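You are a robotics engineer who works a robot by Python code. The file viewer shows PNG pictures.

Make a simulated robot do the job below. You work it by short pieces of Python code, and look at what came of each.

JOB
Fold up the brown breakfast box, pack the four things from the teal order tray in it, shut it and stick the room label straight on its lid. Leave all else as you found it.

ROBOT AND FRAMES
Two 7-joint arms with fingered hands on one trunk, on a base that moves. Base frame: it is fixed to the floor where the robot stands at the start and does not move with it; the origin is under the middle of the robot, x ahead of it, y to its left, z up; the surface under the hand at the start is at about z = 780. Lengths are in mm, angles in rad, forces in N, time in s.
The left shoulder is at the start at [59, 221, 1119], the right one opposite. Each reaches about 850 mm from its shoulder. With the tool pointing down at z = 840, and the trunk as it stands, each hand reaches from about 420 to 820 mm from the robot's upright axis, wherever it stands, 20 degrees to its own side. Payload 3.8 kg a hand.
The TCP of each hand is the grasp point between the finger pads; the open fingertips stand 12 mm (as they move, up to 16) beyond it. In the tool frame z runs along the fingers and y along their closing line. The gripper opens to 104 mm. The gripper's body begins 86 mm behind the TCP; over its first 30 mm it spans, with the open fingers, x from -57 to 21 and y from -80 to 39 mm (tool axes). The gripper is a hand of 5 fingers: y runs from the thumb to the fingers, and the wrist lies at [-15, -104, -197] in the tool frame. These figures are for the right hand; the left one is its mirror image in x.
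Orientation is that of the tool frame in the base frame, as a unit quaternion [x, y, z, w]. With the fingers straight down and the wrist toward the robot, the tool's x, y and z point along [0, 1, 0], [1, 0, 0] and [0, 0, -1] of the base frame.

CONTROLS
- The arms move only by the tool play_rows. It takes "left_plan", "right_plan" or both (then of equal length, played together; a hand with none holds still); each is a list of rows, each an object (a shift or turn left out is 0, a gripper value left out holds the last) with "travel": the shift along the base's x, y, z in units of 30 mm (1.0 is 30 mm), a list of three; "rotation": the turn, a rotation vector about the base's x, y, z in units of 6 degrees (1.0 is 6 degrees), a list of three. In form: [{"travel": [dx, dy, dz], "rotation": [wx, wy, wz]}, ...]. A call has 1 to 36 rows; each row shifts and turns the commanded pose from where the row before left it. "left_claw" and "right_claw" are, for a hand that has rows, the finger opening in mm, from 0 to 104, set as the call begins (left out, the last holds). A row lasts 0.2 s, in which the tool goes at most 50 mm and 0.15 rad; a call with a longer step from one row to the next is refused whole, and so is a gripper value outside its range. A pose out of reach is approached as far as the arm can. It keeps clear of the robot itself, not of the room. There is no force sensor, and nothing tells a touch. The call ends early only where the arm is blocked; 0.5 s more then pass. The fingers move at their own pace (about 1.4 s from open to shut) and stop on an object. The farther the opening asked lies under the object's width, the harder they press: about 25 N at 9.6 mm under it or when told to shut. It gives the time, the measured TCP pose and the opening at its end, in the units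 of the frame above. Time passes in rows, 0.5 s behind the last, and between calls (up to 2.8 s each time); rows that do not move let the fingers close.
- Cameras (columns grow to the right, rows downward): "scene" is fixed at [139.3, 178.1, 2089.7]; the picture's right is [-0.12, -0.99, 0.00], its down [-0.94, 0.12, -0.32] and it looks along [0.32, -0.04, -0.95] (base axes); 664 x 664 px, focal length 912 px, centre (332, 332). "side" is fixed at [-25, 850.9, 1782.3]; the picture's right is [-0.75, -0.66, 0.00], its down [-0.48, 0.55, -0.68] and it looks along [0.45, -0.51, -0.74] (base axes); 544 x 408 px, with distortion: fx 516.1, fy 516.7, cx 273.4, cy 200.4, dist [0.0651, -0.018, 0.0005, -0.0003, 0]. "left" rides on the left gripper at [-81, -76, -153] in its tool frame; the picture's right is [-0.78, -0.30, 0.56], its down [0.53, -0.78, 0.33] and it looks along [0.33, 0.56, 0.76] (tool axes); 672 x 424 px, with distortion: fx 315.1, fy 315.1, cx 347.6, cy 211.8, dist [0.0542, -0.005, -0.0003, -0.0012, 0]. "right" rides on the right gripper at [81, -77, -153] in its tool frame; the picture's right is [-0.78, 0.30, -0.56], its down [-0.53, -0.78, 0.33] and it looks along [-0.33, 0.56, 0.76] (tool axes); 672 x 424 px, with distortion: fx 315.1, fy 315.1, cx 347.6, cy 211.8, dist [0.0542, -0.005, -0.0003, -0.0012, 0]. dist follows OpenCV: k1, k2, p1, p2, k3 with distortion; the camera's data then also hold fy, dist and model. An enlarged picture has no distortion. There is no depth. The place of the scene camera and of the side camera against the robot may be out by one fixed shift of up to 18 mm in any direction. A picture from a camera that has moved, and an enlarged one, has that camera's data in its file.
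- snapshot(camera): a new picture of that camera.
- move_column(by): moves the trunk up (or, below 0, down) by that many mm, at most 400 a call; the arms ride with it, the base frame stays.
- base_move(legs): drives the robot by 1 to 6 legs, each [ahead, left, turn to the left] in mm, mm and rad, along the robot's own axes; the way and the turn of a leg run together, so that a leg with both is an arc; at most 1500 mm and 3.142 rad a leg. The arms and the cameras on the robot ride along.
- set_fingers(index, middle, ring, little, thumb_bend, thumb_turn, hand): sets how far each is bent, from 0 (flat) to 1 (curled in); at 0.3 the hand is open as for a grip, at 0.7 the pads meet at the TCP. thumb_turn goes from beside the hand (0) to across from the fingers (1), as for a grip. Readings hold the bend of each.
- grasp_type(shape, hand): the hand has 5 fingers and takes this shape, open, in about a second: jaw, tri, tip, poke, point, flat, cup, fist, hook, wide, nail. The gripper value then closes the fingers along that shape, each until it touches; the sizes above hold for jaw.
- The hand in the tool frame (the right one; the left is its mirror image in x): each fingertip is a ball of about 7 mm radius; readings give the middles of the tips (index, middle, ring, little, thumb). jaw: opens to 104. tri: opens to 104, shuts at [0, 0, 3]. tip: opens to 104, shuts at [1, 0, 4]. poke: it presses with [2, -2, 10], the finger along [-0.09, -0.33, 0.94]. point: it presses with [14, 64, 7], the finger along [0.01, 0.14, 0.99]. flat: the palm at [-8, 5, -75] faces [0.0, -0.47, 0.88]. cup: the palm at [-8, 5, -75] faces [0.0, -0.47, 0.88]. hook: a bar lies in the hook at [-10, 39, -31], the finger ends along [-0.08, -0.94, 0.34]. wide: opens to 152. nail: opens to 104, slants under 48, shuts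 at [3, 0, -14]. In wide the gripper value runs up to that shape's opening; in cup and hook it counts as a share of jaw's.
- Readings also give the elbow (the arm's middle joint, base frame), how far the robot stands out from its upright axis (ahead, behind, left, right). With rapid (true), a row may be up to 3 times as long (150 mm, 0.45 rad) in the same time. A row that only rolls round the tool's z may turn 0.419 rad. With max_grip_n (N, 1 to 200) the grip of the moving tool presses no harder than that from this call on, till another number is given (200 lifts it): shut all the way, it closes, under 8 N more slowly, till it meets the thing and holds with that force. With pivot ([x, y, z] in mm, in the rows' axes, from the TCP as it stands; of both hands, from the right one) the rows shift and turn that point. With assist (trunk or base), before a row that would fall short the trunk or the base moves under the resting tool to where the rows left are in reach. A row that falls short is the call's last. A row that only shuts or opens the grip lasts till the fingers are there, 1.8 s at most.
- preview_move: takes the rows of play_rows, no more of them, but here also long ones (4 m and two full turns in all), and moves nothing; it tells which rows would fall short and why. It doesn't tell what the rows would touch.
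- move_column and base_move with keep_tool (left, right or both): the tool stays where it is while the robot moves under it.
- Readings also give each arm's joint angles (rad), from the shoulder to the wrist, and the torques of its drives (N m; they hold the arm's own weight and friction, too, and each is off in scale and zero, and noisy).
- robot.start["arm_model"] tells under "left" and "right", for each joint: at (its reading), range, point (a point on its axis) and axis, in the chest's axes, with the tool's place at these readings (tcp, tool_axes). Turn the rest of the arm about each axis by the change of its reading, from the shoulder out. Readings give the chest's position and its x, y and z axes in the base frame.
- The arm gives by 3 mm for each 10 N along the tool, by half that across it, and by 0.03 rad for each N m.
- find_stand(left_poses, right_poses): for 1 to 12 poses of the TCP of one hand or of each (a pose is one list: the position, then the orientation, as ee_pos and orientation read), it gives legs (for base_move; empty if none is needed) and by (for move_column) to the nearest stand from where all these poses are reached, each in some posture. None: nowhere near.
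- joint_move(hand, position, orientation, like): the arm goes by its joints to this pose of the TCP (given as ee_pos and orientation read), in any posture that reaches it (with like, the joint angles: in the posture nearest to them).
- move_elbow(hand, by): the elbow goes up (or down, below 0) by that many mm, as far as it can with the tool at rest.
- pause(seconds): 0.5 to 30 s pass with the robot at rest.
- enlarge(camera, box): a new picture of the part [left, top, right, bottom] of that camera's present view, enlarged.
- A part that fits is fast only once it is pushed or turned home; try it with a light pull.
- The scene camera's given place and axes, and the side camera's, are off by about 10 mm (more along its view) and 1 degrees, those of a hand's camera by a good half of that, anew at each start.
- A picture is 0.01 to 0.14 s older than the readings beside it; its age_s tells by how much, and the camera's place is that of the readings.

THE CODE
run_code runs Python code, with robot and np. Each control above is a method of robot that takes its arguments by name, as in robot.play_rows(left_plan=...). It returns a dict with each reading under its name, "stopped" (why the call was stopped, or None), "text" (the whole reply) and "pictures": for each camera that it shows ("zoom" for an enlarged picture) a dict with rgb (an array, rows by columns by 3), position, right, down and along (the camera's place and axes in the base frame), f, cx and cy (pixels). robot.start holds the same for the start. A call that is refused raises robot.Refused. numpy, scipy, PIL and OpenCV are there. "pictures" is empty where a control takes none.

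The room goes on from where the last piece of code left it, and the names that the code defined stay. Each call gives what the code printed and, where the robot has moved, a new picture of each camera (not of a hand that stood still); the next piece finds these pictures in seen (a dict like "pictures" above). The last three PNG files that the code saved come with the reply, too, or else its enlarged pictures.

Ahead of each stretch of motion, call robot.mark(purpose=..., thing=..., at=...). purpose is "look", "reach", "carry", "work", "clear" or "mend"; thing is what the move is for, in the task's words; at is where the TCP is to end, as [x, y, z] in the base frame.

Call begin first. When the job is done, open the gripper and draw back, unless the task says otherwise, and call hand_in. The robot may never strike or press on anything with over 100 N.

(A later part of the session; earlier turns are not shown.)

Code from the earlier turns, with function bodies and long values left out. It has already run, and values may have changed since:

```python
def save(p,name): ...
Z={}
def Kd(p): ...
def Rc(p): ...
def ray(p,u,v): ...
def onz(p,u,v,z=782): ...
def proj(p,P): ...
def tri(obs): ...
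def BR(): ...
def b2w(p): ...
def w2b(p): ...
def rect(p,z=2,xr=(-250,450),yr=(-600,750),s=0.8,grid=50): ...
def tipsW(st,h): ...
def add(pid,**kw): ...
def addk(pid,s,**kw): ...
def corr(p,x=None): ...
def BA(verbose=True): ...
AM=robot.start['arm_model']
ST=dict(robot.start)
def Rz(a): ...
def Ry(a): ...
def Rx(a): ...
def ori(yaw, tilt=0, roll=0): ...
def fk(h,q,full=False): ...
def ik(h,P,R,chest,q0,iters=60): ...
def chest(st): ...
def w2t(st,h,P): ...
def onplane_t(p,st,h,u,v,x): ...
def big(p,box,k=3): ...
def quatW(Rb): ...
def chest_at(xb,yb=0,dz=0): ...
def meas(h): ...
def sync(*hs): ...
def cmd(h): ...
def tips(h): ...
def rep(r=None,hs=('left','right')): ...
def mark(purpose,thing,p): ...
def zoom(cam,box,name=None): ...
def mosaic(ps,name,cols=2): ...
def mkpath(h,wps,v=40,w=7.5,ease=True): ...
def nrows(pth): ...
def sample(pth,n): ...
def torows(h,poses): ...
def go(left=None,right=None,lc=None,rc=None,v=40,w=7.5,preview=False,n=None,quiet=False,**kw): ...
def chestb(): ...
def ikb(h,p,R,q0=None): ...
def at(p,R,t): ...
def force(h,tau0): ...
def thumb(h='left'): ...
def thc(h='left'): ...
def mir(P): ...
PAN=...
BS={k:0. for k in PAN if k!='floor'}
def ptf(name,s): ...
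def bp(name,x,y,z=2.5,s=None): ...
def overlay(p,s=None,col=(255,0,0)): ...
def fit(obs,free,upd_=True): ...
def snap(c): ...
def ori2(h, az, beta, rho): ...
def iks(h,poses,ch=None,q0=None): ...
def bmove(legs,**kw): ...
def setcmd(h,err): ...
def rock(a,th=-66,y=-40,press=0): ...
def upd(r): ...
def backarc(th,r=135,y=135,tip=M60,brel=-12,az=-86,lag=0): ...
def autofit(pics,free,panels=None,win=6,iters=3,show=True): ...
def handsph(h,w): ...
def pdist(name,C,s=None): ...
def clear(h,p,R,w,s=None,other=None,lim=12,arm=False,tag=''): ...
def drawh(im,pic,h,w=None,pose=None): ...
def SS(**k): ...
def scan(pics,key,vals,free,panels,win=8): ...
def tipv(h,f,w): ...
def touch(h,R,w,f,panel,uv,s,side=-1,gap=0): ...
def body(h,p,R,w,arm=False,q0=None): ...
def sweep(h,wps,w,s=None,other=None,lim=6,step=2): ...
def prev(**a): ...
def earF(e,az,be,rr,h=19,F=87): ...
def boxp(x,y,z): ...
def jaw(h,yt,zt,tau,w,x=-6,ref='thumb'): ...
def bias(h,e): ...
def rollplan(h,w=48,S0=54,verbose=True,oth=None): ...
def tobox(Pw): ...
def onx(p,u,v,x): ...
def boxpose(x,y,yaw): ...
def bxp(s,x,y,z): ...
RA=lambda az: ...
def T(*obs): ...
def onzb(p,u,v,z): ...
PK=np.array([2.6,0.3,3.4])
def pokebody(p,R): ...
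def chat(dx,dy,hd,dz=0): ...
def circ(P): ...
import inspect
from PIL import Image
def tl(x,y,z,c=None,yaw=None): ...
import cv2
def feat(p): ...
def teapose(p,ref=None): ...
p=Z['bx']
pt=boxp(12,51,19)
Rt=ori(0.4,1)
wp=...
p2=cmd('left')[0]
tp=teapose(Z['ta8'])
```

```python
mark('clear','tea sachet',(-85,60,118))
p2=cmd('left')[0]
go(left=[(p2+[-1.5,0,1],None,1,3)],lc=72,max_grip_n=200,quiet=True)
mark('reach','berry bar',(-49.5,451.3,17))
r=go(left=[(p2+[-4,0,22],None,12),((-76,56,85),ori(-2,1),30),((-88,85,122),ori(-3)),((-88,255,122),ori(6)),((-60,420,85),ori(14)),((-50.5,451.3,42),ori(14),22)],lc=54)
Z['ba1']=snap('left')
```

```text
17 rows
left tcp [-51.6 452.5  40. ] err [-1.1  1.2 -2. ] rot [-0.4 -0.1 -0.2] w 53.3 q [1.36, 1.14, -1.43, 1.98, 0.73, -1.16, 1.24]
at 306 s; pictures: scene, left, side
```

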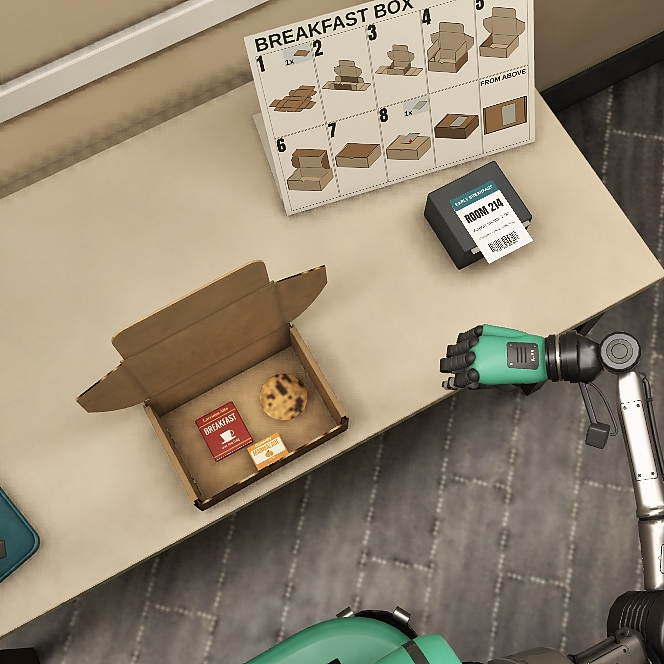

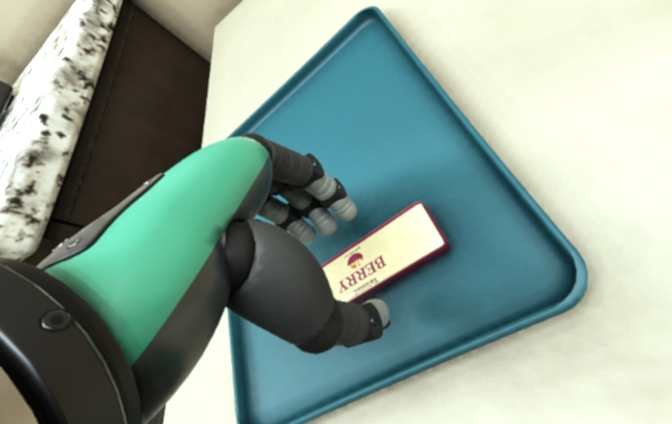

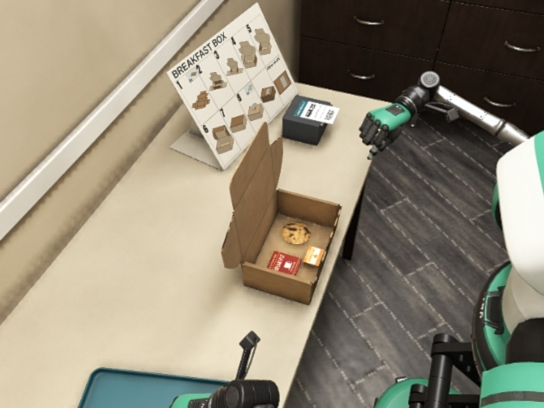

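```python
p=Z['ba1']
for u,v in [(421,200),(450,243),(322,264),(348,302)]:
    P=onzb(p,u,v,17); print(P, Rz(-14)@(P-meas('left')[0]))
Z['bx']=zoom('scene',[140,330,360,520],'bx')
```

```text
[-20.7 413.1  17. ] [ 20.4 -45.7 -23. ]
[-53.4 402.7  17. ] [-13.8 -47.8 -23. ]
[-41.7 494.7  17. ] [ 19.8  38.6 -23. ]
[-72.4 475.9  17. ] [-14.6  27.8 -23. ]
at 306 s; pictures: bx.png
```

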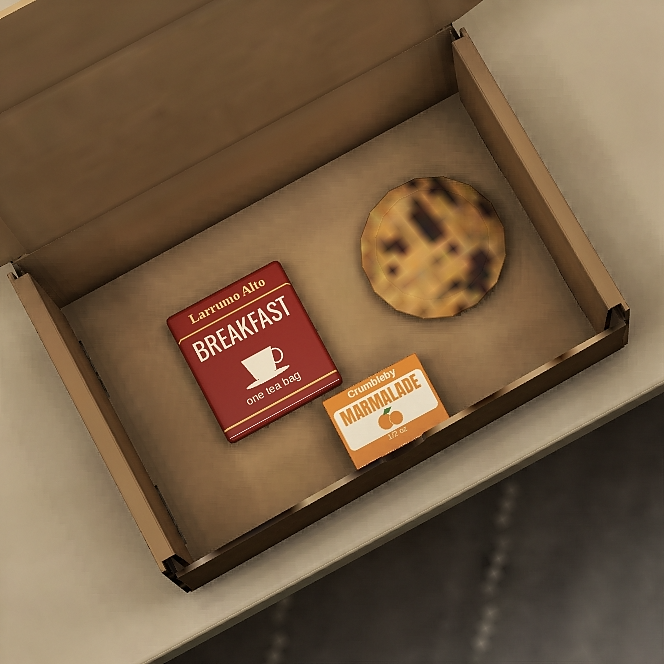

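```python
p2=cmd('left')[0]; pg=np.array([p2[0]+1.5,p2[1]+0.5,18.6])
r=go(left=[(pg+[0,0,6],None,10),(pg,None,5)],quiet=True)
r=go(left=[(pg,None)],lc=15,n=5,max_grip_n=10); print(tips('left'))
pb=boxp(13,-17,22.5)
mark('carry','berry bar',pb)
r=go(left=[(pg+[0,0,26],None,9)])
Z['ba2']=zoom('left',[250,130,490,370],'ba2'); print(tips('left'))
clear('left',pb,ori(-8),42)
```

```text
5 rows
left tcp [-47.  451.4  16.8] err [ 2.  -0.4 -1.8] rot [-0.4 -0.1 -0.2] w 32.0 q [1.32, 1.12, -1.45, 1.94, 0.68, -1.12, 1.27]
[[-23.2 451.2  13.1]
 [-28.  466.3  13.1]
 [-33.5 483.8  17. ]
 [-39.2 497.8  28.1]
 [-69.5 444.1  13. ]]
4 rows
left tcp [-48.8 451.   42.3] err [ 0.2 -0.8 -2.3] rot [-0.4 -0.2 -0.2] w 31.6 q [1.35, 1.14, -1.41, 1.97, 0.73, -1.17, 1.24]
[[-26.1 449.9  38.9]
 [-29.7 465.9  38.7]
 [-34.8 482.   41.3]
 [-41.  497.4  53.6]
 [-72.2 444.8  38.8]]
 left [-67.4 -10.9  22.5] ['floor:middletip 9', 'B:middle2 4', 'table:middletip 12']
at 310 s; pictures: scene, left, side, ba2.png
```

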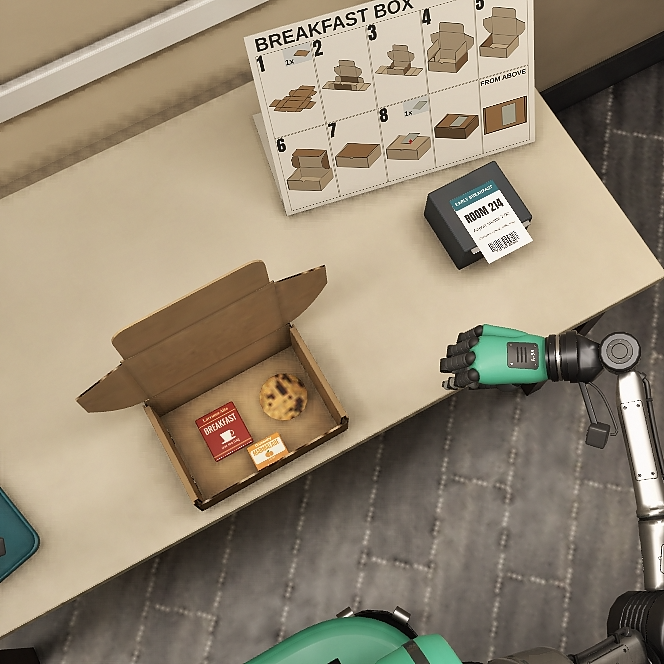

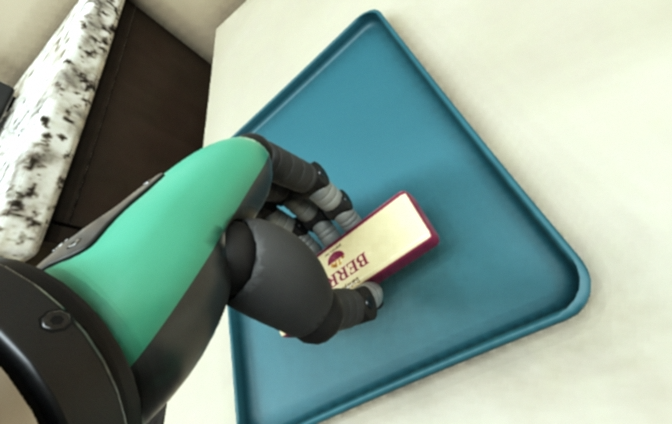

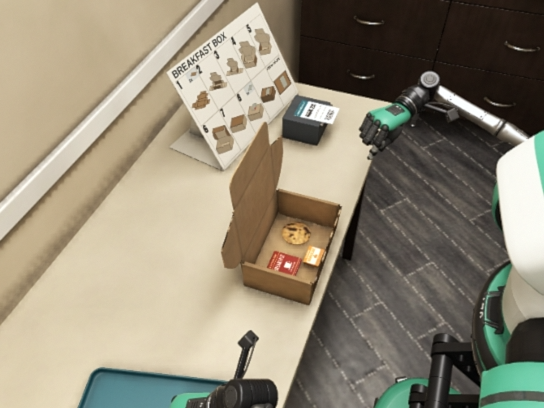

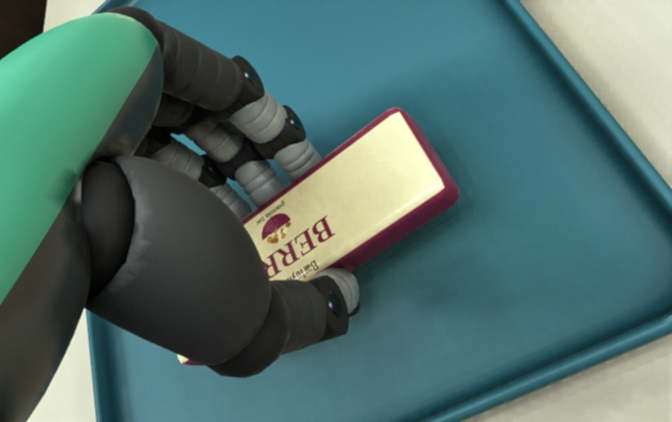

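```python
pb=boxp(10,-17,22.6)
wp=[((-60,420,85),ori(12),30),((-88,255,122),ori(4)),((-88,60,122),ori(-7)),((-80,-4,105),ori(-8),30),((pb[0]-2,pb[1],65),None,25),((pb[0]-1,pb[1],32),None,16),(pb+[-1,0,0],None,5)]
sweep('left',wp,32,lim=12)
r=go(left=wp); Z['ba3']=snap('left')
```

```text
sweep left 20 {'B': (9, 'middle2', 18), 'floor': (9, 'middletip', 19), 'table': (12, 'middletip', 19)}
20 rows
left tcp [-68.8 -13.2  27.3] err [ 2.6 -2.3  4.7] rot [-0.6 -0.6 -0.1] w 31.0 q [1.47, -0.16, -1.62, 1.21, 0.67, -1.29, 1.38]
at 315 s; pictures: scene, left, side
```

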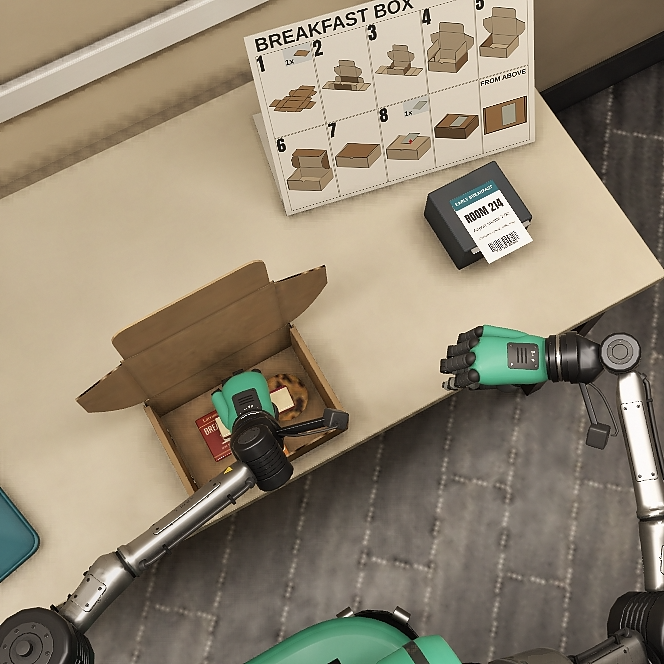

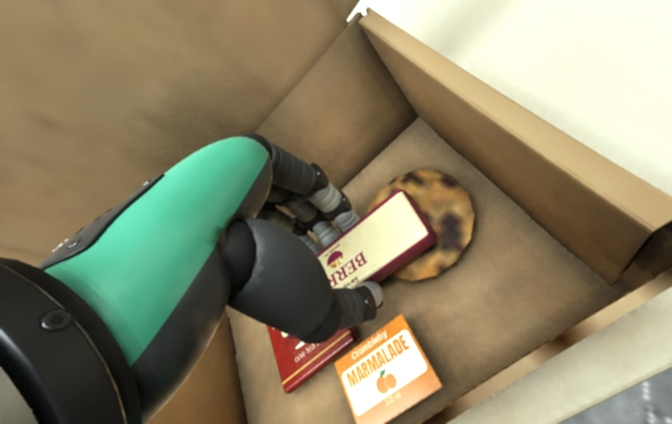

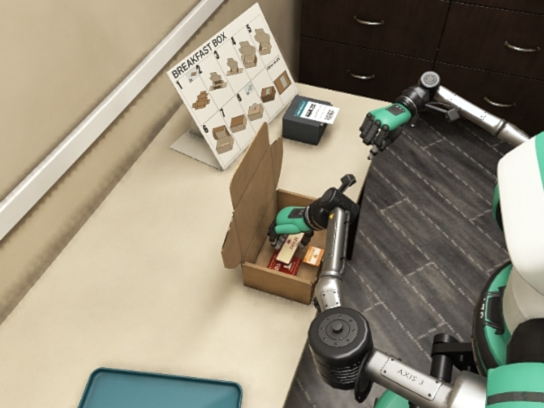

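```python
mark('clear','berry bar',(-110,10,135))
p2=cmd('left')[0]
go(left=[(p2+[0.5,0,5],None,5),(p2+[0.5,0,5.5],None,1,2)],lc=48,max_grip_n=200,quiet=True)
r=go(left=[(p2+[-2,0,30],None,14),((-82,-6,100),None,35),((-110,10,135),ori(-10))])
Z['bx']=zoom('side',[200,100,410,330],'bx')
```

```text
6 rows
left tcp [-108.8    9.4  132.6] err [ 1.2 -0.6 -2.4] rot [-0.2  0.   0.2] w 47.2 q [1.66, -0.03, -1.52, 1.54, 0.85, -1.5, 1.4]
at 318 s; pictures: scene, left, side, bx.png
```

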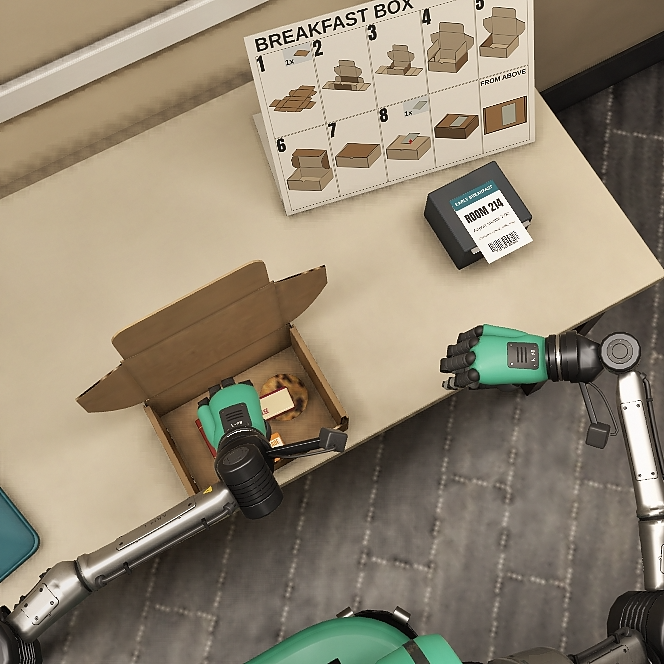

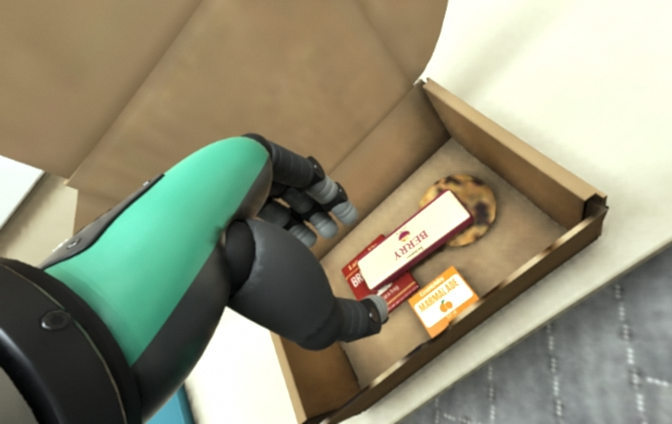

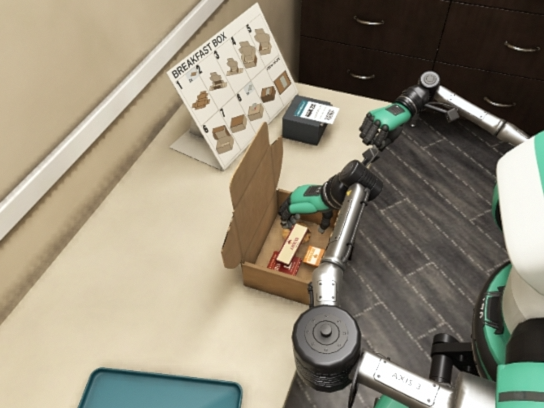

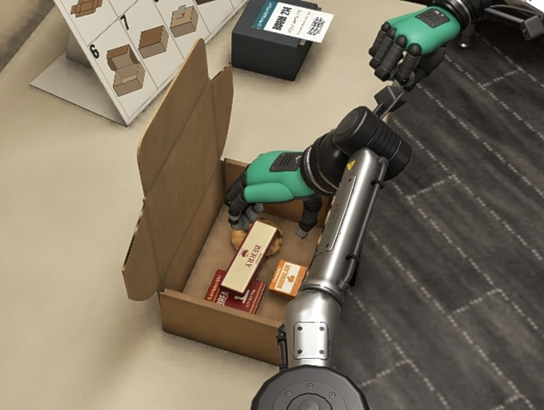

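```python
Z['c1']=zoom('scene',[270,125,390,215],'c1'); Z['c2']=zoom('scene',[375,65,535,175],'c2')
for k,v in PAN.items(): print(k,v)
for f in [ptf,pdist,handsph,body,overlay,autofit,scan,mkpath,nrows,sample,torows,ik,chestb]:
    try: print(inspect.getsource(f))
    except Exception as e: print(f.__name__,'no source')
```

```text
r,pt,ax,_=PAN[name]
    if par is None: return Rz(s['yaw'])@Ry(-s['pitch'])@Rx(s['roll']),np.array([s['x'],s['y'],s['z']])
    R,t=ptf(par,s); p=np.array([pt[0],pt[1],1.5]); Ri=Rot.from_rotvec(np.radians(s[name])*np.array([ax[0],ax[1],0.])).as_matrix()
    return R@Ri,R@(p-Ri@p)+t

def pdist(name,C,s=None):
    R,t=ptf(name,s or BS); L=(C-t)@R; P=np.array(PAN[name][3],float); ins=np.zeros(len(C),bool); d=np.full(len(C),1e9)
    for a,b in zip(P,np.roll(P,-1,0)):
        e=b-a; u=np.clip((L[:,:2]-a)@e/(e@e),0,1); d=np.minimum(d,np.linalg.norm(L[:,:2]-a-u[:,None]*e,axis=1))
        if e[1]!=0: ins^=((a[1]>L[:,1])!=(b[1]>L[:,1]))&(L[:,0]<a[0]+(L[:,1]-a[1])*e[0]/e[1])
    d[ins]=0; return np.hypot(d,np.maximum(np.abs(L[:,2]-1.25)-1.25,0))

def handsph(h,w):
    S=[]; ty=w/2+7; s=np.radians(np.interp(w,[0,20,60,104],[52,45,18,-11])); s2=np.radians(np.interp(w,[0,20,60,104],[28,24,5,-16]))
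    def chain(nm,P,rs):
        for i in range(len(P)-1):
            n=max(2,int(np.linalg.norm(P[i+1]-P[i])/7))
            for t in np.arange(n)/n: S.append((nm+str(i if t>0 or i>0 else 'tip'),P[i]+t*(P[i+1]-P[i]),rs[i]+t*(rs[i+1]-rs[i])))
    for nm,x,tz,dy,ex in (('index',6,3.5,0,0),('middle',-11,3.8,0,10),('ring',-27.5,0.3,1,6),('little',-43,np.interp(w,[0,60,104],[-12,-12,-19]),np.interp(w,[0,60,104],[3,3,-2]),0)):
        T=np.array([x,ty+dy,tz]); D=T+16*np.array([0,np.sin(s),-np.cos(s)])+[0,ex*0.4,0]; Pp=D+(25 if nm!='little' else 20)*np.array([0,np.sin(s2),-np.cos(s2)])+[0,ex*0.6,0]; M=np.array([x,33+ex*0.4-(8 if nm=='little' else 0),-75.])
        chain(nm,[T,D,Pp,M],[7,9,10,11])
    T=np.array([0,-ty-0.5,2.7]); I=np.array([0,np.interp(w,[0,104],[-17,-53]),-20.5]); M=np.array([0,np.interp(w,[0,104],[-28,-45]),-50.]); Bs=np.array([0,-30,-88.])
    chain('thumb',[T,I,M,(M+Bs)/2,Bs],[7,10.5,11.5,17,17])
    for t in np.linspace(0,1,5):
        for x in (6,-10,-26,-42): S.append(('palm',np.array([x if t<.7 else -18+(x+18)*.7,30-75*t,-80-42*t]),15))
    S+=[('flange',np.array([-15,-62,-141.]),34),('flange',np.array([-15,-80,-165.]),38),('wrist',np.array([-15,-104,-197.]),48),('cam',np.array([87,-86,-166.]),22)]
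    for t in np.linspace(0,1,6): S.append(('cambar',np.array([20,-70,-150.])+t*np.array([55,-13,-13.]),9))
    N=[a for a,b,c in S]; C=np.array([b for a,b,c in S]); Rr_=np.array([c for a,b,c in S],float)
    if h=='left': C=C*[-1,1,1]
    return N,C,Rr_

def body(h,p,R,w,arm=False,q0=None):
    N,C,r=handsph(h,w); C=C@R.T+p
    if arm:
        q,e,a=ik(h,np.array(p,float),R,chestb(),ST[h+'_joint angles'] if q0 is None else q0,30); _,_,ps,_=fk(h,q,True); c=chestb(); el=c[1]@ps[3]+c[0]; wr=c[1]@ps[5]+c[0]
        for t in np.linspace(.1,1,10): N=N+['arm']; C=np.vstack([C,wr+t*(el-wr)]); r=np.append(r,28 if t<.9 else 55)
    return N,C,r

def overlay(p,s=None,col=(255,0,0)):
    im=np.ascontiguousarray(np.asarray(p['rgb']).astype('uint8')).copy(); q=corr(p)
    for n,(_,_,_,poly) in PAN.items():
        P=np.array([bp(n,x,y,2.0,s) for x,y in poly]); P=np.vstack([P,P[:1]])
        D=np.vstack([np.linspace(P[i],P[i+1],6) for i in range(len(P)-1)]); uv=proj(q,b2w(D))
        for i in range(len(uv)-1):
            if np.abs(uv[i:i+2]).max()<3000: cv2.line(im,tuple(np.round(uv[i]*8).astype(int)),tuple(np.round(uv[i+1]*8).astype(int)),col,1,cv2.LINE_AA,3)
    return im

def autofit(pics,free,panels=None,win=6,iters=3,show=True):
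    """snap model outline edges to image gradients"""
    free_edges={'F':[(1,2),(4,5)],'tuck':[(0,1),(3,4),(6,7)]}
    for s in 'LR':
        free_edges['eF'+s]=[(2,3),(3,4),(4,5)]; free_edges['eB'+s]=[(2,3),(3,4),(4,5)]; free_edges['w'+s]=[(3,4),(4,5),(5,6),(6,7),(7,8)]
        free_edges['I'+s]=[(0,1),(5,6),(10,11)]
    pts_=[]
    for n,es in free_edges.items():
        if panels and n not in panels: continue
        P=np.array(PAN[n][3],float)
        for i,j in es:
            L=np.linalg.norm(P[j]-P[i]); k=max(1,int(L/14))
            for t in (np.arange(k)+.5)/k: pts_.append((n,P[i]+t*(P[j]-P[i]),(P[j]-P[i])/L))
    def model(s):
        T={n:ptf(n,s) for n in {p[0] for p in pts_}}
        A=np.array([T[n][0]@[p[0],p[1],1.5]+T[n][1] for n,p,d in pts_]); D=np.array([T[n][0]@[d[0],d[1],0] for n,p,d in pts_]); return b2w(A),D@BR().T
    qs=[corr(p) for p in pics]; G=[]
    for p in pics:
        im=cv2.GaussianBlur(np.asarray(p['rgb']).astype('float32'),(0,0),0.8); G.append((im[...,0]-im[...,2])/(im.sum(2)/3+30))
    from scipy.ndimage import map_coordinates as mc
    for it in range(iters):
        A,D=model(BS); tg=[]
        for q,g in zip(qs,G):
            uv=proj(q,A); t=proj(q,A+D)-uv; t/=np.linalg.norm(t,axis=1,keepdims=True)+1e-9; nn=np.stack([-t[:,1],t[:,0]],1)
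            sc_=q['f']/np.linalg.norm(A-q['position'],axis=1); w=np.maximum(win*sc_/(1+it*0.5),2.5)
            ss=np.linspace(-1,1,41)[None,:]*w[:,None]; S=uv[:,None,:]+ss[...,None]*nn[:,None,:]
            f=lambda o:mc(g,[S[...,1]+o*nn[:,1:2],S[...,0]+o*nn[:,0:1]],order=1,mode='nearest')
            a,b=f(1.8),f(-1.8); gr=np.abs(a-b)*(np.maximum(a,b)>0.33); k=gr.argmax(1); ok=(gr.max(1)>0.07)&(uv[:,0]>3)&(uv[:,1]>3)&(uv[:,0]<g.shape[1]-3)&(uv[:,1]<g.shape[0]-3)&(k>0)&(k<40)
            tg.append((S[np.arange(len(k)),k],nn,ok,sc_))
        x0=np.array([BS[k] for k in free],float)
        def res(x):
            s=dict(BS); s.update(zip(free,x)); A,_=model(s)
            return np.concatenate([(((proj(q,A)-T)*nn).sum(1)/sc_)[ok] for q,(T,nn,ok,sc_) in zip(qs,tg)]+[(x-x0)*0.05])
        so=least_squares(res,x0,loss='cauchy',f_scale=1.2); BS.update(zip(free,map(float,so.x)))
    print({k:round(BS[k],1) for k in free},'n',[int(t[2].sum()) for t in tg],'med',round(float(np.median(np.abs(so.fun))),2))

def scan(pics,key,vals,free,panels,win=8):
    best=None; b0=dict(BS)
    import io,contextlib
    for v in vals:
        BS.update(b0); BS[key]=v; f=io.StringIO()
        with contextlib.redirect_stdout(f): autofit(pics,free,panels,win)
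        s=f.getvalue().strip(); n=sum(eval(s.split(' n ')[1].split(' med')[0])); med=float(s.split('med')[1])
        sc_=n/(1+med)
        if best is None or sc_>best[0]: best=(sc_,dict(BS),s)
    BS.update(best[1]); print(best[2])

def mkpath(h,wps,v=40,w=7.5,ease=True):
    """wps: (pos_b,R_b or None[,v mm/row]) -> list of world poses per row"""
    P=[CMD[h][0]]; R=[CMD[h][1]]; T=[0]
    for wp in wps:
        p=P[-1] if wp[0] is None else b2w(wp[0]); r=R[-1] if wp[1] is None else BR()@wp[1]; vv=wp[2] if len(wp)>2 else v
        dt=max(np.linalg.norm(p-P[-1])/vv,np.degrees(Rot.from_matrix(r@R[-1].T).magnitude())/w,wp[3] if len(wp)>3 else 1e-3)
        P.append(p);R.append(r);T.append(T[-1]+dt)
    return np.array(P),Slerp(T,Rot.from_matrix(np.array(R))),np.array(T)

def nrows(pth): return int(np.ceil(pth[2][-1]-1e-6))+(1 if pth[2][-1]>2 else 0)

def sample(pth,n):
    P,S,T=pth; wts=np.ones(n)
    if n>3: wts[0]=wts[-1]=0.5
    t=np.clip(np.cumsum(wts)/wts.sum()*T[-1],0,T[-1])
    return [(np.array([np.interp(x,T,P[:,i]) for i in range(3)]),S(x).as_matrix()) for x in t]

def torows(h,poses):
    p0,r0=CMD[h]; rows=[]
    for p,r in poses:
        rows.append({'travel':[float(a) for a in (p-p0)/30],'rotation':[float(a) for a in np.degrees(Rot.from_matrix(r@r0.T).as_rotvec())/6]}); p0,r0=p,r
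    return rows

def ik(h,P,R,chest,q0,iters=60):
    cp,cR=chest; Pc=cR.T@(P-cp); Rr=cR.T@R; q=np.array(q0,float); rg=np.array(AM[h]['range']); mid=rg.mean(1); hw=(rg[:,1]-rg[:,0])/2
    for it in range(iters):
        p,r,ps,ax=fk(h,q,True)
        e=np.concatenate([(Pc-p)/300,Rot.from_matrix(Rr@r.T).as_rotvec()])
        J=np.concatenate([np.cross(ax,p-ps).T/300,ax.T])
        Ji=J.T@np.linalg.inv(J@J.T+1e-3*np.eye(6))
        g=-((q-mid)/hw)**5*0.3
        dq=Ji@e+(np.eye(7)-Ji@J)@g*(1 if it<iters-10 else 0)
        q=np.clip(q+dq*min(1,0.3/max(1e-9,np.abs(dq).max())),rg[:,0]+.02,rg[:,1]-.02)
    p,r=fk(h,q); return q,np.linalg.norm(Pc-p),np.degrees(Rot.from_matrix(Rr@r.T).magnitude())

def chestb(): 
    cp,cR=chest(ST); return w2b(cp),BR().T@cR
at 318 s; pictures: c1.png, c2.png
```

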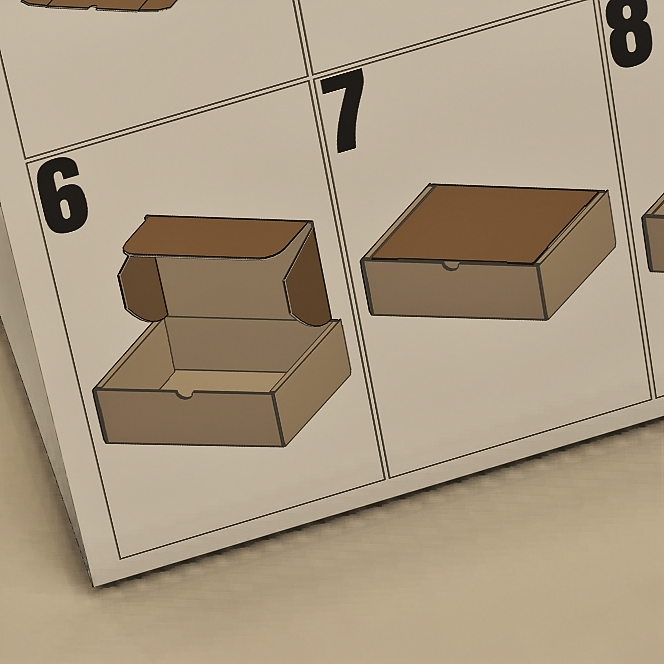

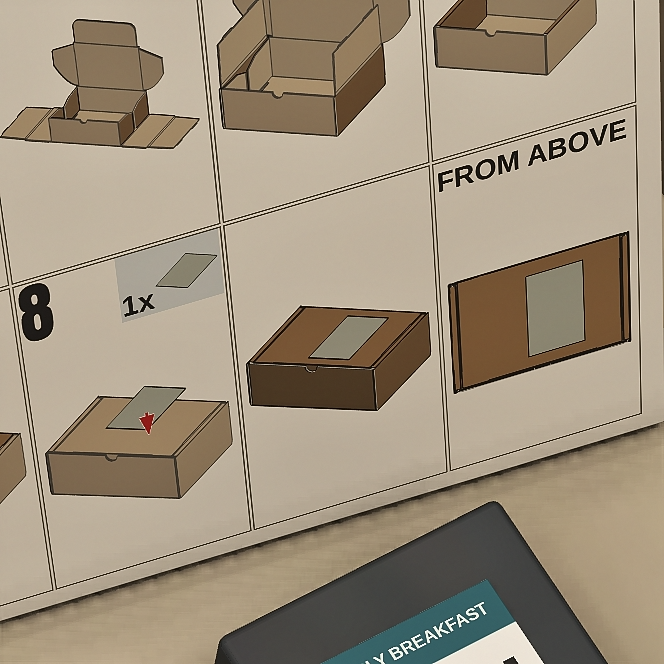

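```python
for k in ['floor','F','B','lid','tuck','wL','SL','spL','IL','eFL']: print(k,PAN[k][:3],np.array(PAN[k][3]).tolist())
print(np.round(AM['left']['range'],2).tolist()); print(np.round(AM['right']['range'],2).tolist())
print(chestb(), ST['stands out'], ST['trunk travel left (down, up)'])
Z['c3']=zoom('scene',[475,85,535,145],'c3')
pa=zoom('scene',[60,180,400,520]); pb_=zoom('side',[200,100,410,330])
autofit([pa,pb_],['x','y','yaw','lid','wL','wR','tuck'],['F','tuck','wL','wR','IL','IR'],4)
Image.fromarray(overlay(pa)).save('o1.png'); Image.fromarray(overlay(pb_)).save('o2.png')
```

```text
floor (None, None, None) [[-78, -117], [-78, 117], [78, 117], [78, -117]]
F ('floor', (-78, 0), (0, 1)) [[-78, -117], [-160, -117], [-160, -11], [-150, 0], [-160, 11], [-160, 117], [-78, 117]]
B ('floor', (78, 0), (0, -1)) [[78, -117], [160, -117], [160, 117], [78, 117]]
lid ('B', (161, 0), (0, -1)) [[161, -108], [309, -108], [309, 108], [161, 108]]
tuck ('lid', (309, 0), (0, -1)) [[309, -102], [366, -102], [380, -96], [385, -83], [385, 83], [380, 96], [366, 102], [309, 102]]
wL ('lid', (0, 108), (1, 0)) [[162.0, 108.0], [163.6, 119.0], [169.0, 131.6], [178.0, 145.0], [190.0, 157.0], [207.0, 170.0], [225.0, 180.5], [276.0, 180.5], [306.0, 108.0]]
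SL ('floor', (0, 118), (1, 0)) [[-78, 118], [-78, 202], [78, 202], [78, 118]]
spL ('SL', (0, 202), (1, 0)) [[-74, 202], [-74, 208], [74, 208], [74, 202]]
IL ('spL', (0, 208), (1, 0)) [[-74, 208], [-71, 289], [-56, 289], [-53, 293], [-28, 293], [-25, 289], [25, 289], [28, 293], [53, 293], [56, 289], [71, 289], [74, 208]]
eFL ('F', (0, 116), (1, 0)) [[-81, 116], [-81, 181], [-85, 186], [-142, 187], [-154, 162], [-157, 116]]
[[-1.15, 2.97], [-0.4, 2.57], [-2.57, 2.57], [0.03, 2.51], [-2.86, 2.86], [-2.01, 2.01], [-3.0, 3.0]]
[[-1.15, 2.97], [-0.4, 2.57], [-2.57, 2.57], [0.03, 2.51], [-2.86, 2.86], [-2.01, 2.01], [-3.0, 3.0]]
(array([-570.2,  187. ,  344.9]), array([[ 1. , -0. ,  0.2],
       [ 0. ,  1. ,  0. ],
       [-0.2,  0. ,  1. ]])) [548.0, 377.0, 337.0, 674.0] [-200.0, 256.0]
{'x': -77.7, 'y': 8.3, 'yaw': 0.8, 'lid': -2.4, 'wL': 0.0, 'wR': -0.9, 'tuck': -1.3} n [48, 60] med 0.47
at 318 s; pictures: c3.png, o1.png, o2.png
```

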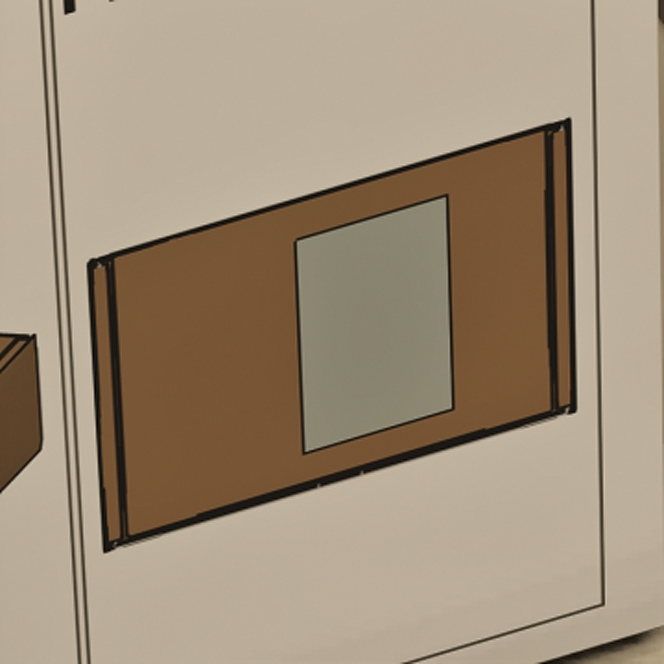

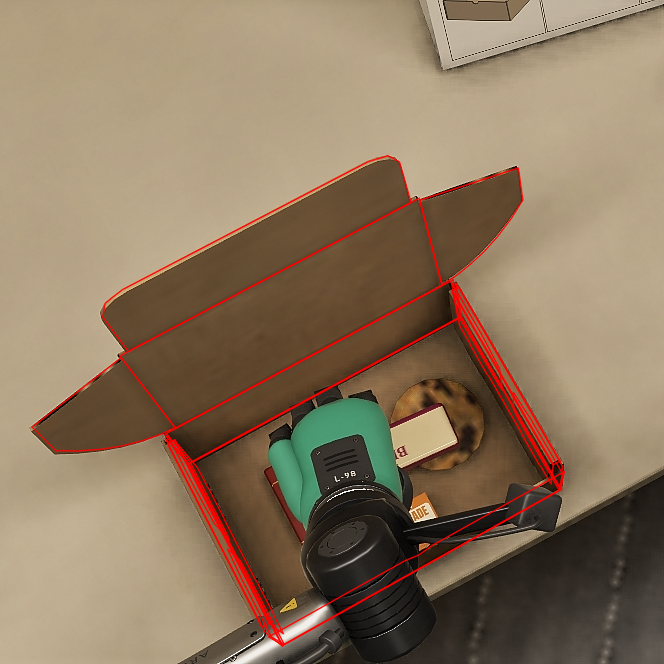

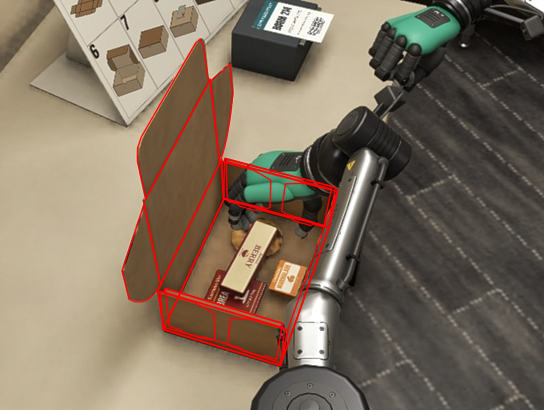

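```python
src=np.float32([[88,261],[571,118],[577,412],[105,552]]); dst=np.float32([[79,119],[79,-119],[-79,-119],[-79,119]])
H=cv2.getPerspectiveTransform(src,dst)
L=cv2.perspectiveTransform(np.float32([[[295,240],[448,195],[454,409],[304,454]]]),H)[0]; print(L,L.mean(0))
Z['lb1']=zoom('scene',[415,150,545,280],'lb1'); Z['lb2']=zoom('side',[270,85,350,150],'lb2')
```

```text
[[ 57.9  17.9]
 [ 57.8 -57.8]
 [-57.5 -57.5]
 [-57.8  17.9]] [  0.1 -19.9]
at 318 s; pictures: lb1.png, lb2.png
```

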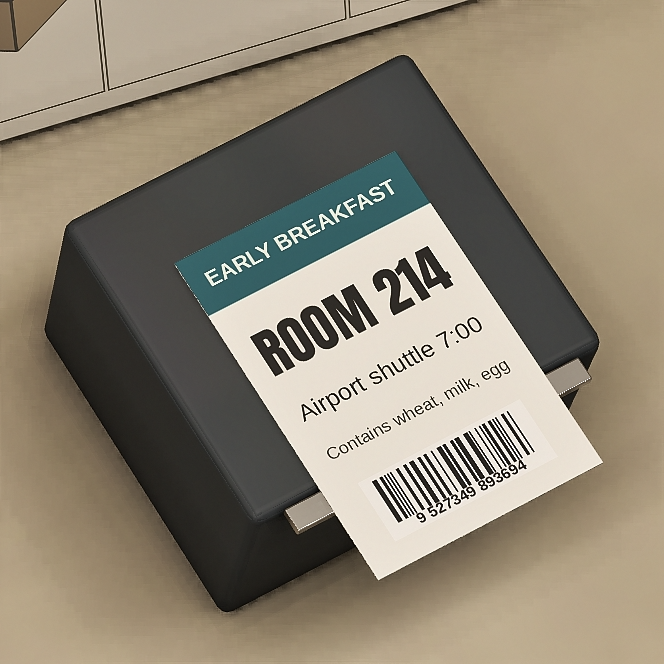

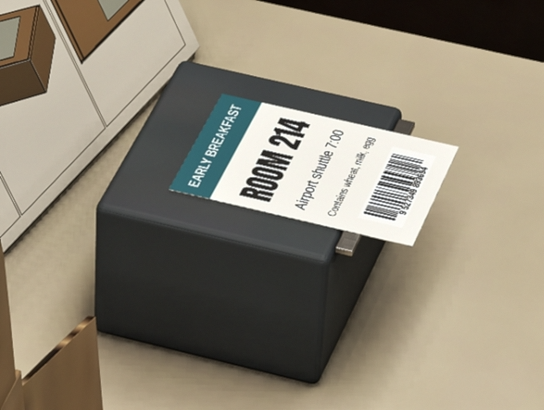

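```python
pl=snap('left'); pr=snap('right')
Image.fromarray(overlay(pl)).resize((1344,848)).save('o1.png'); Image.fromarray(overlay(pr)).resize((1344,848)).save('o2.png')
Image.fromarray(overlay(Z['ba3'])).resize((1344,848)).save('o3.png')
```

```text
at 318 s; pictures: o1.png, o2.png, o3.png
```

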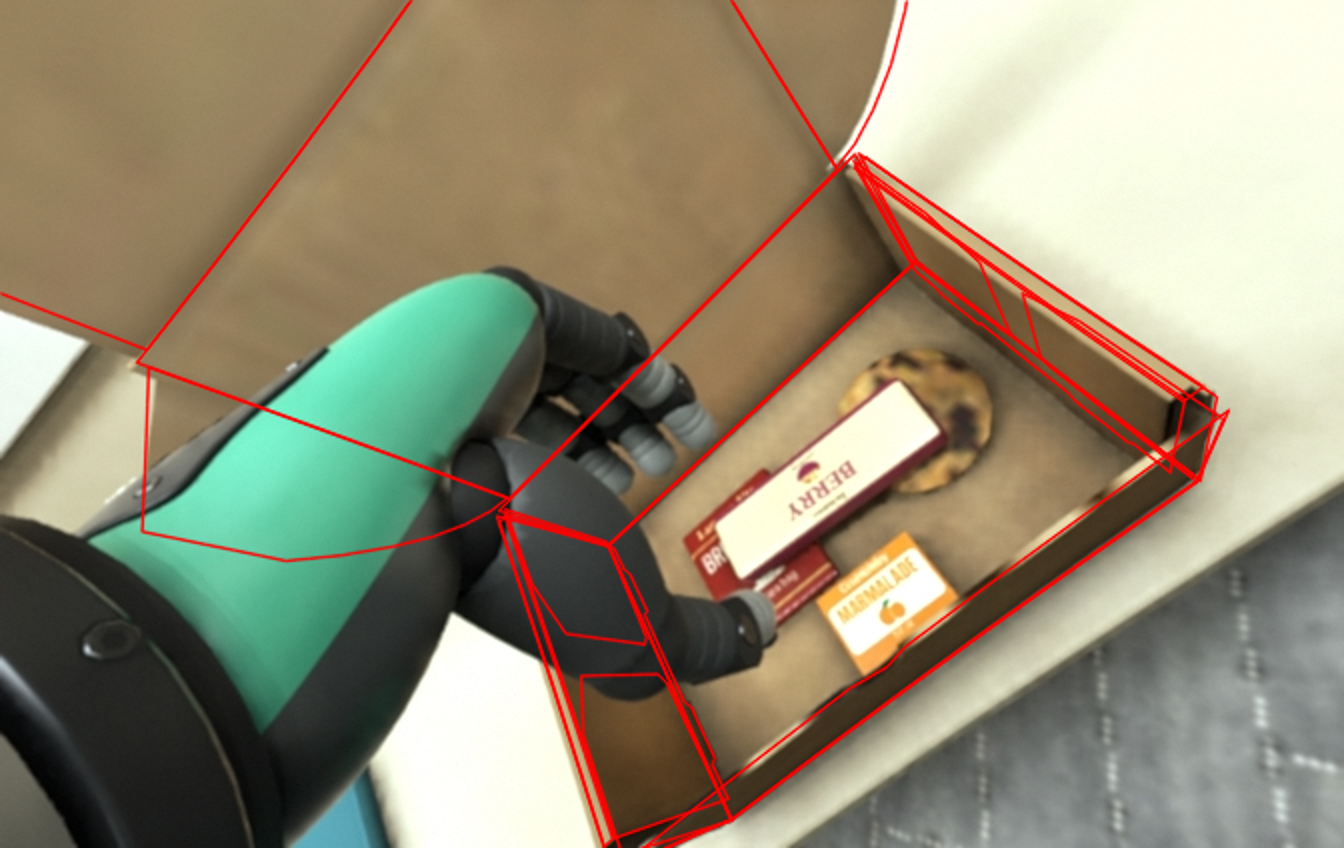

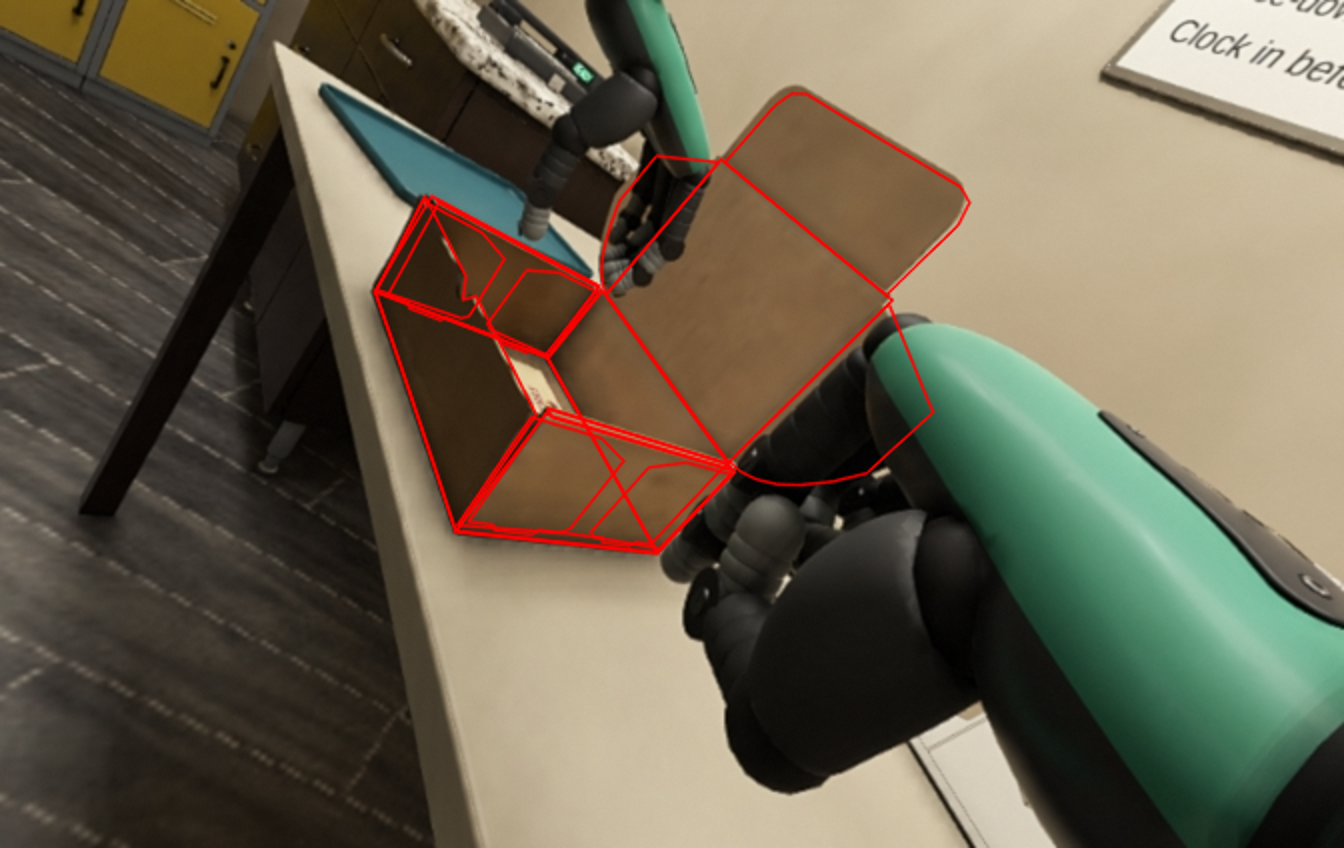

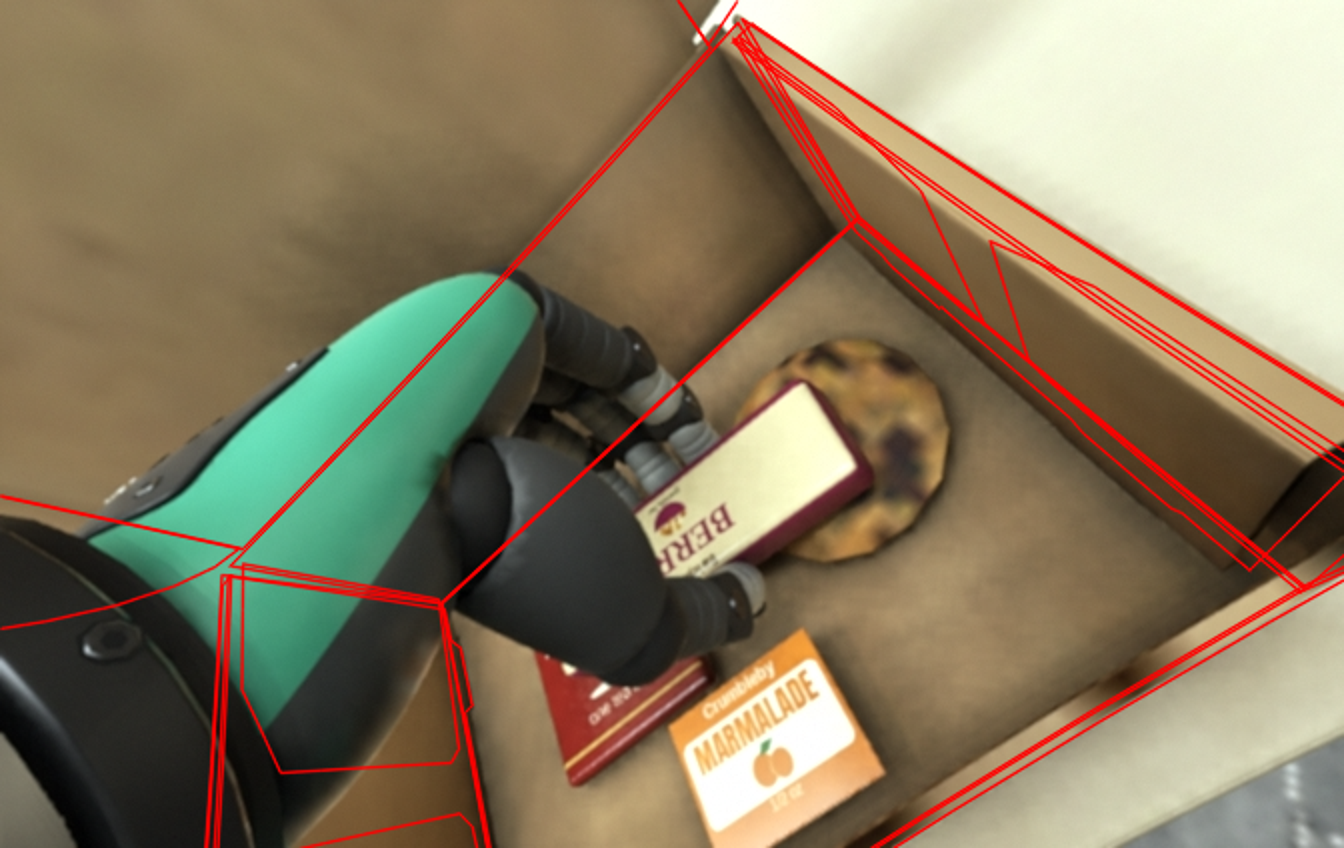

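```python
BS.update(x=-78.5,y=10.5,yaw=0.6)
print(PK if 'PK' in globals() else None)
def chest_at(bx,by,dz=0):
    c=chestb(); x,y,hd=ST['robot x, y, heading']; cur=w2b(np.array([x,y,0.]))
    return c[0]+[bx-cur[0],by-cur[1],dz],c[1]
def tuckpose(tau,tilt,y=25,s=60,lid=-3):
    st=SS(tuck=tau,lid=lid); P=bp('tuck',309+s,y,1.3,st); R=ori(BS['yaw'],tilt)
    return at(P,R,[0,0,3.3]),R
def wingpose(h,th,phi,az,beta,a=110,d=45,tuck=65):
    sg=1 if h=='left' else -1
    st=SS(wL=th,wR=th,lid=phi+90-BS['B'],tuck=tuck)
    P=bp('wL' if h=='left' else 'wR',161+a,sg*(108+d),1.3,st); R=ori2(h,-sg*az+BS['yaw'],beta,90)
    return (at(P,R,[0,0,3.3]),R),st
for bx in (-605,-650):
    ch=chest_at(bx,10); print('base',bx)
    iks('left',[tuckpose(0,20),tuckpose(50,55),tuckpose(105,85)],ch)
    iks('left',[wingpose('left',*a)[0] for a in [(0,-5,75,45),(45,-5,45,45),(92,-5,25,45),(92,42,25,6)]],ch)
    iks('right',[wingpose('right',*a)[0] for a in [(0,-5,75,45),(45,-5,45,45),(92,-5,25,45),(92,42,25,6)]],ch)
for a in [(0,-5,75,45),(45,-5,45,45),(92,-5,25,45),(92,20,25,25),(92,42,25,6)]:
    (p,R),st=wingpose('left',*a); (p2,R2),_=wingpose('right',*a)
    clear('left',p,R,2,st,body('right',p2,R2,2),tag=str(a))
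```

```text
[2.6 0.3 3.4]
base -605
[ 24.4  36.6 294.3] [1.88, 0.49, -1.43, 1.7, 0.78, -1.4, 1.23] 0.0 0.0 elbow [-278.4  342.2  379.2] wrist [-141.5   49.9  444. ]
[-25.2  36.1 276.8] [1.18, 0.53, -1.15, 2.14, -0.36, -1.44, 1.24] 0.0 0.0 elbow [-316.2  355.5  206.7] wrist [-247.    48.8  304.4]
[-43.5  35.9 222.7] [0.65, 0.45, -1.05, 1.93, -1.47, -1.1, 1.65] 0.0 0.0 elbow [-408.9  334.7  101.3] wrist [-249.4   48.8  135.8]
[ 11.4 166.7 196.3] [1.29, 1.07, -1.06, 1.85, 1.12, -0.79, 1.36] 0.0 0.0 elbow [-394.4  473.7  279.4] wrist [-129.7  283.3  325.2]
[-21.3 152.7 199.1] [0.99, 0.84, -0.78, 2.15, 0.42, -1.43, 2.0] 0.0 0.0 elbow [-379.3  434.3  210.5] wrist [-201.7  183.1  328. ]
[-34.6 118.6 200.2] [0.61, -0.02, -0.45, 2.1, -0.52, -1.76, 1.59] 0.0 0.0 elbow [-397.6  211.1   86. ] wrist [-214.6   85.5  329.1]
[-107.3  118.2  136.4] [-0.2, 0.01, -0.44, 2.27, -1.13, -0.72, 2.4] 0.0 0.0 elbow [-627.   219.9   56.3] wrist [-330.7  104.8  142.1]
[  14.6 -143.8  196.3] [-0.48, 2.55, 0.26, 1.84, 2.1, 0.09, 1.21] 2.0 0.5 elbow [-371.1 -369.4  516.2] wrist [-124.1 -265.3  324.9]
[ -18.3 -130.5  199.1] [-0.29, 2.55, 0.28, 2.31, 2.84, 0.77, 0.3] 99.5 40.5 elbow [-408.3 -369.1  546.1] wrist [-237.6 -196.7  323.5]
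[-32.4 -96.6 200.2] [-1.13, 2.35, 1.64, 2.49, 2.84, 1.99, -0.38] 360.8 70.5 elbow [-325.8 -399.1  399.5] wrist [-344.1  -70.5  410.9]
[-105.   -97.8  136.4] [-1.13, 2.55, 0.76, 2.31, 2.84, 1.94, 0.61] 110.7 17.8 elbow [-293.4 -358.3  384.1] wrist [-307.4  -96.4  184.9]
base -650
[ 24.4  36.6 294.3] [1.82, 0.41, -1.37, 1.49, 0.75, -1.33, 1.11] 0.0 0.0 elbow [-313.5  319.8  366.4] wrist [-141.5   49.9  444. ]
[-25.2  36.1 276.8] [1.23, 0.5, -1.15, 1.98, -0.32, -1.33, 1.27] 0.0 0.0 elbow [-351.9  348.5  217.4] wrist [-247.    48.8  304.4]
[-43.5  35.9 222.7] [0.75, 0.41, -1.06, 1.78, -1.43, -1.07, 1.73] 0.0 0.0 elbow [-427.8  324.7  113.9] wrist [-249.4   48.8  135.8]
[ 11.4 166.7 196.3] [1.33, 0.93, -1.06, 1.65, 1.17, -0.79, 1.23] 0.0 0.0 elbow [-408.8  449.9  273. ] wrist [-129.7  283.3  325.2]
[-21.3 152.7 199.1] [1.06, 0.76, -0.8, 1.97, 0.42, -1.37, 1.93] 0.0 0.0 elbow [-403.5  415.4  210.5] wrist [-201.7  183.1  328. ]
[-34.6 118.6 200.2] [0.76, 0.07, -0.48, 1.93, -0.38, -1.73, 1.7] 0.0 0.0 elbow [-407.6  237.1  109.6] wrist [-214.6   85.5  329.1]
[-107.3  118.2  136.4] [-0.04, -0.01, -0.4, 2.15, -1.04, -0.72, 2.36] 0.0 0.0 elbow [-626.5  214.1   47.3] wrist [-330.7  104.8  142.1]
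[  14.6 -143.8  196.3] [-0.81, 2.33, 0.73, 1.63, 1.67, -0.22, 1.37] 0.0 0.0 elbow [-396.1 -409.6  438.8] wrist [-123.9 -263.2  325.3]
[ -18.3 -130.5  199.1] [-0.88, 2.31, 0.94, 1.97, 0.75, -0.93, 2.59] 0.0 0.0 elbow [-392.3 -410.7  428.7] wrist [-198.  -164.6  328. ]
[-32.4 -96.6 200.2] [-1.01, 2.54, 1.12, 1.93, 0.81, -1.42, 2.87] 0.0 0.0 elbow [-345.9 -353.6  422.7] wrist [-212.9  -67.2  329.2]
[-105.   -97.8  136.4] [-1.13, 2.47, 1.08, 2.25, -0.24, -1.95, 2.98] 199.0 33.0 elbow [-349.  -373.7  389. ] wrist [-309.4  -69.9  268.1]
(0, -5, 75, 45) left [ 11.4 166.7 196.3] ['wL:ringtip -4']
(45, -5, 45, 45) left [-21.3 152.7 199.1] ['wL:indextip -1']
(92, -5, 25, 45) left [-34.6 118.6 200.2] ['wL:indextip -3']
(92, 20, 25, 25) left [-79.9 118.4 173.8] ['wL:thumb0 -3']
(92, 42, 25, 6) left [-107.3  118.2  136.4] ['eFL:littletip 10', 'wL:thumb0 -3', 'SL:littletip 4', 'spL:littletip 3', 'IL:littletip 8']
at 318 s; pictures: none, as the robot has not moved
```

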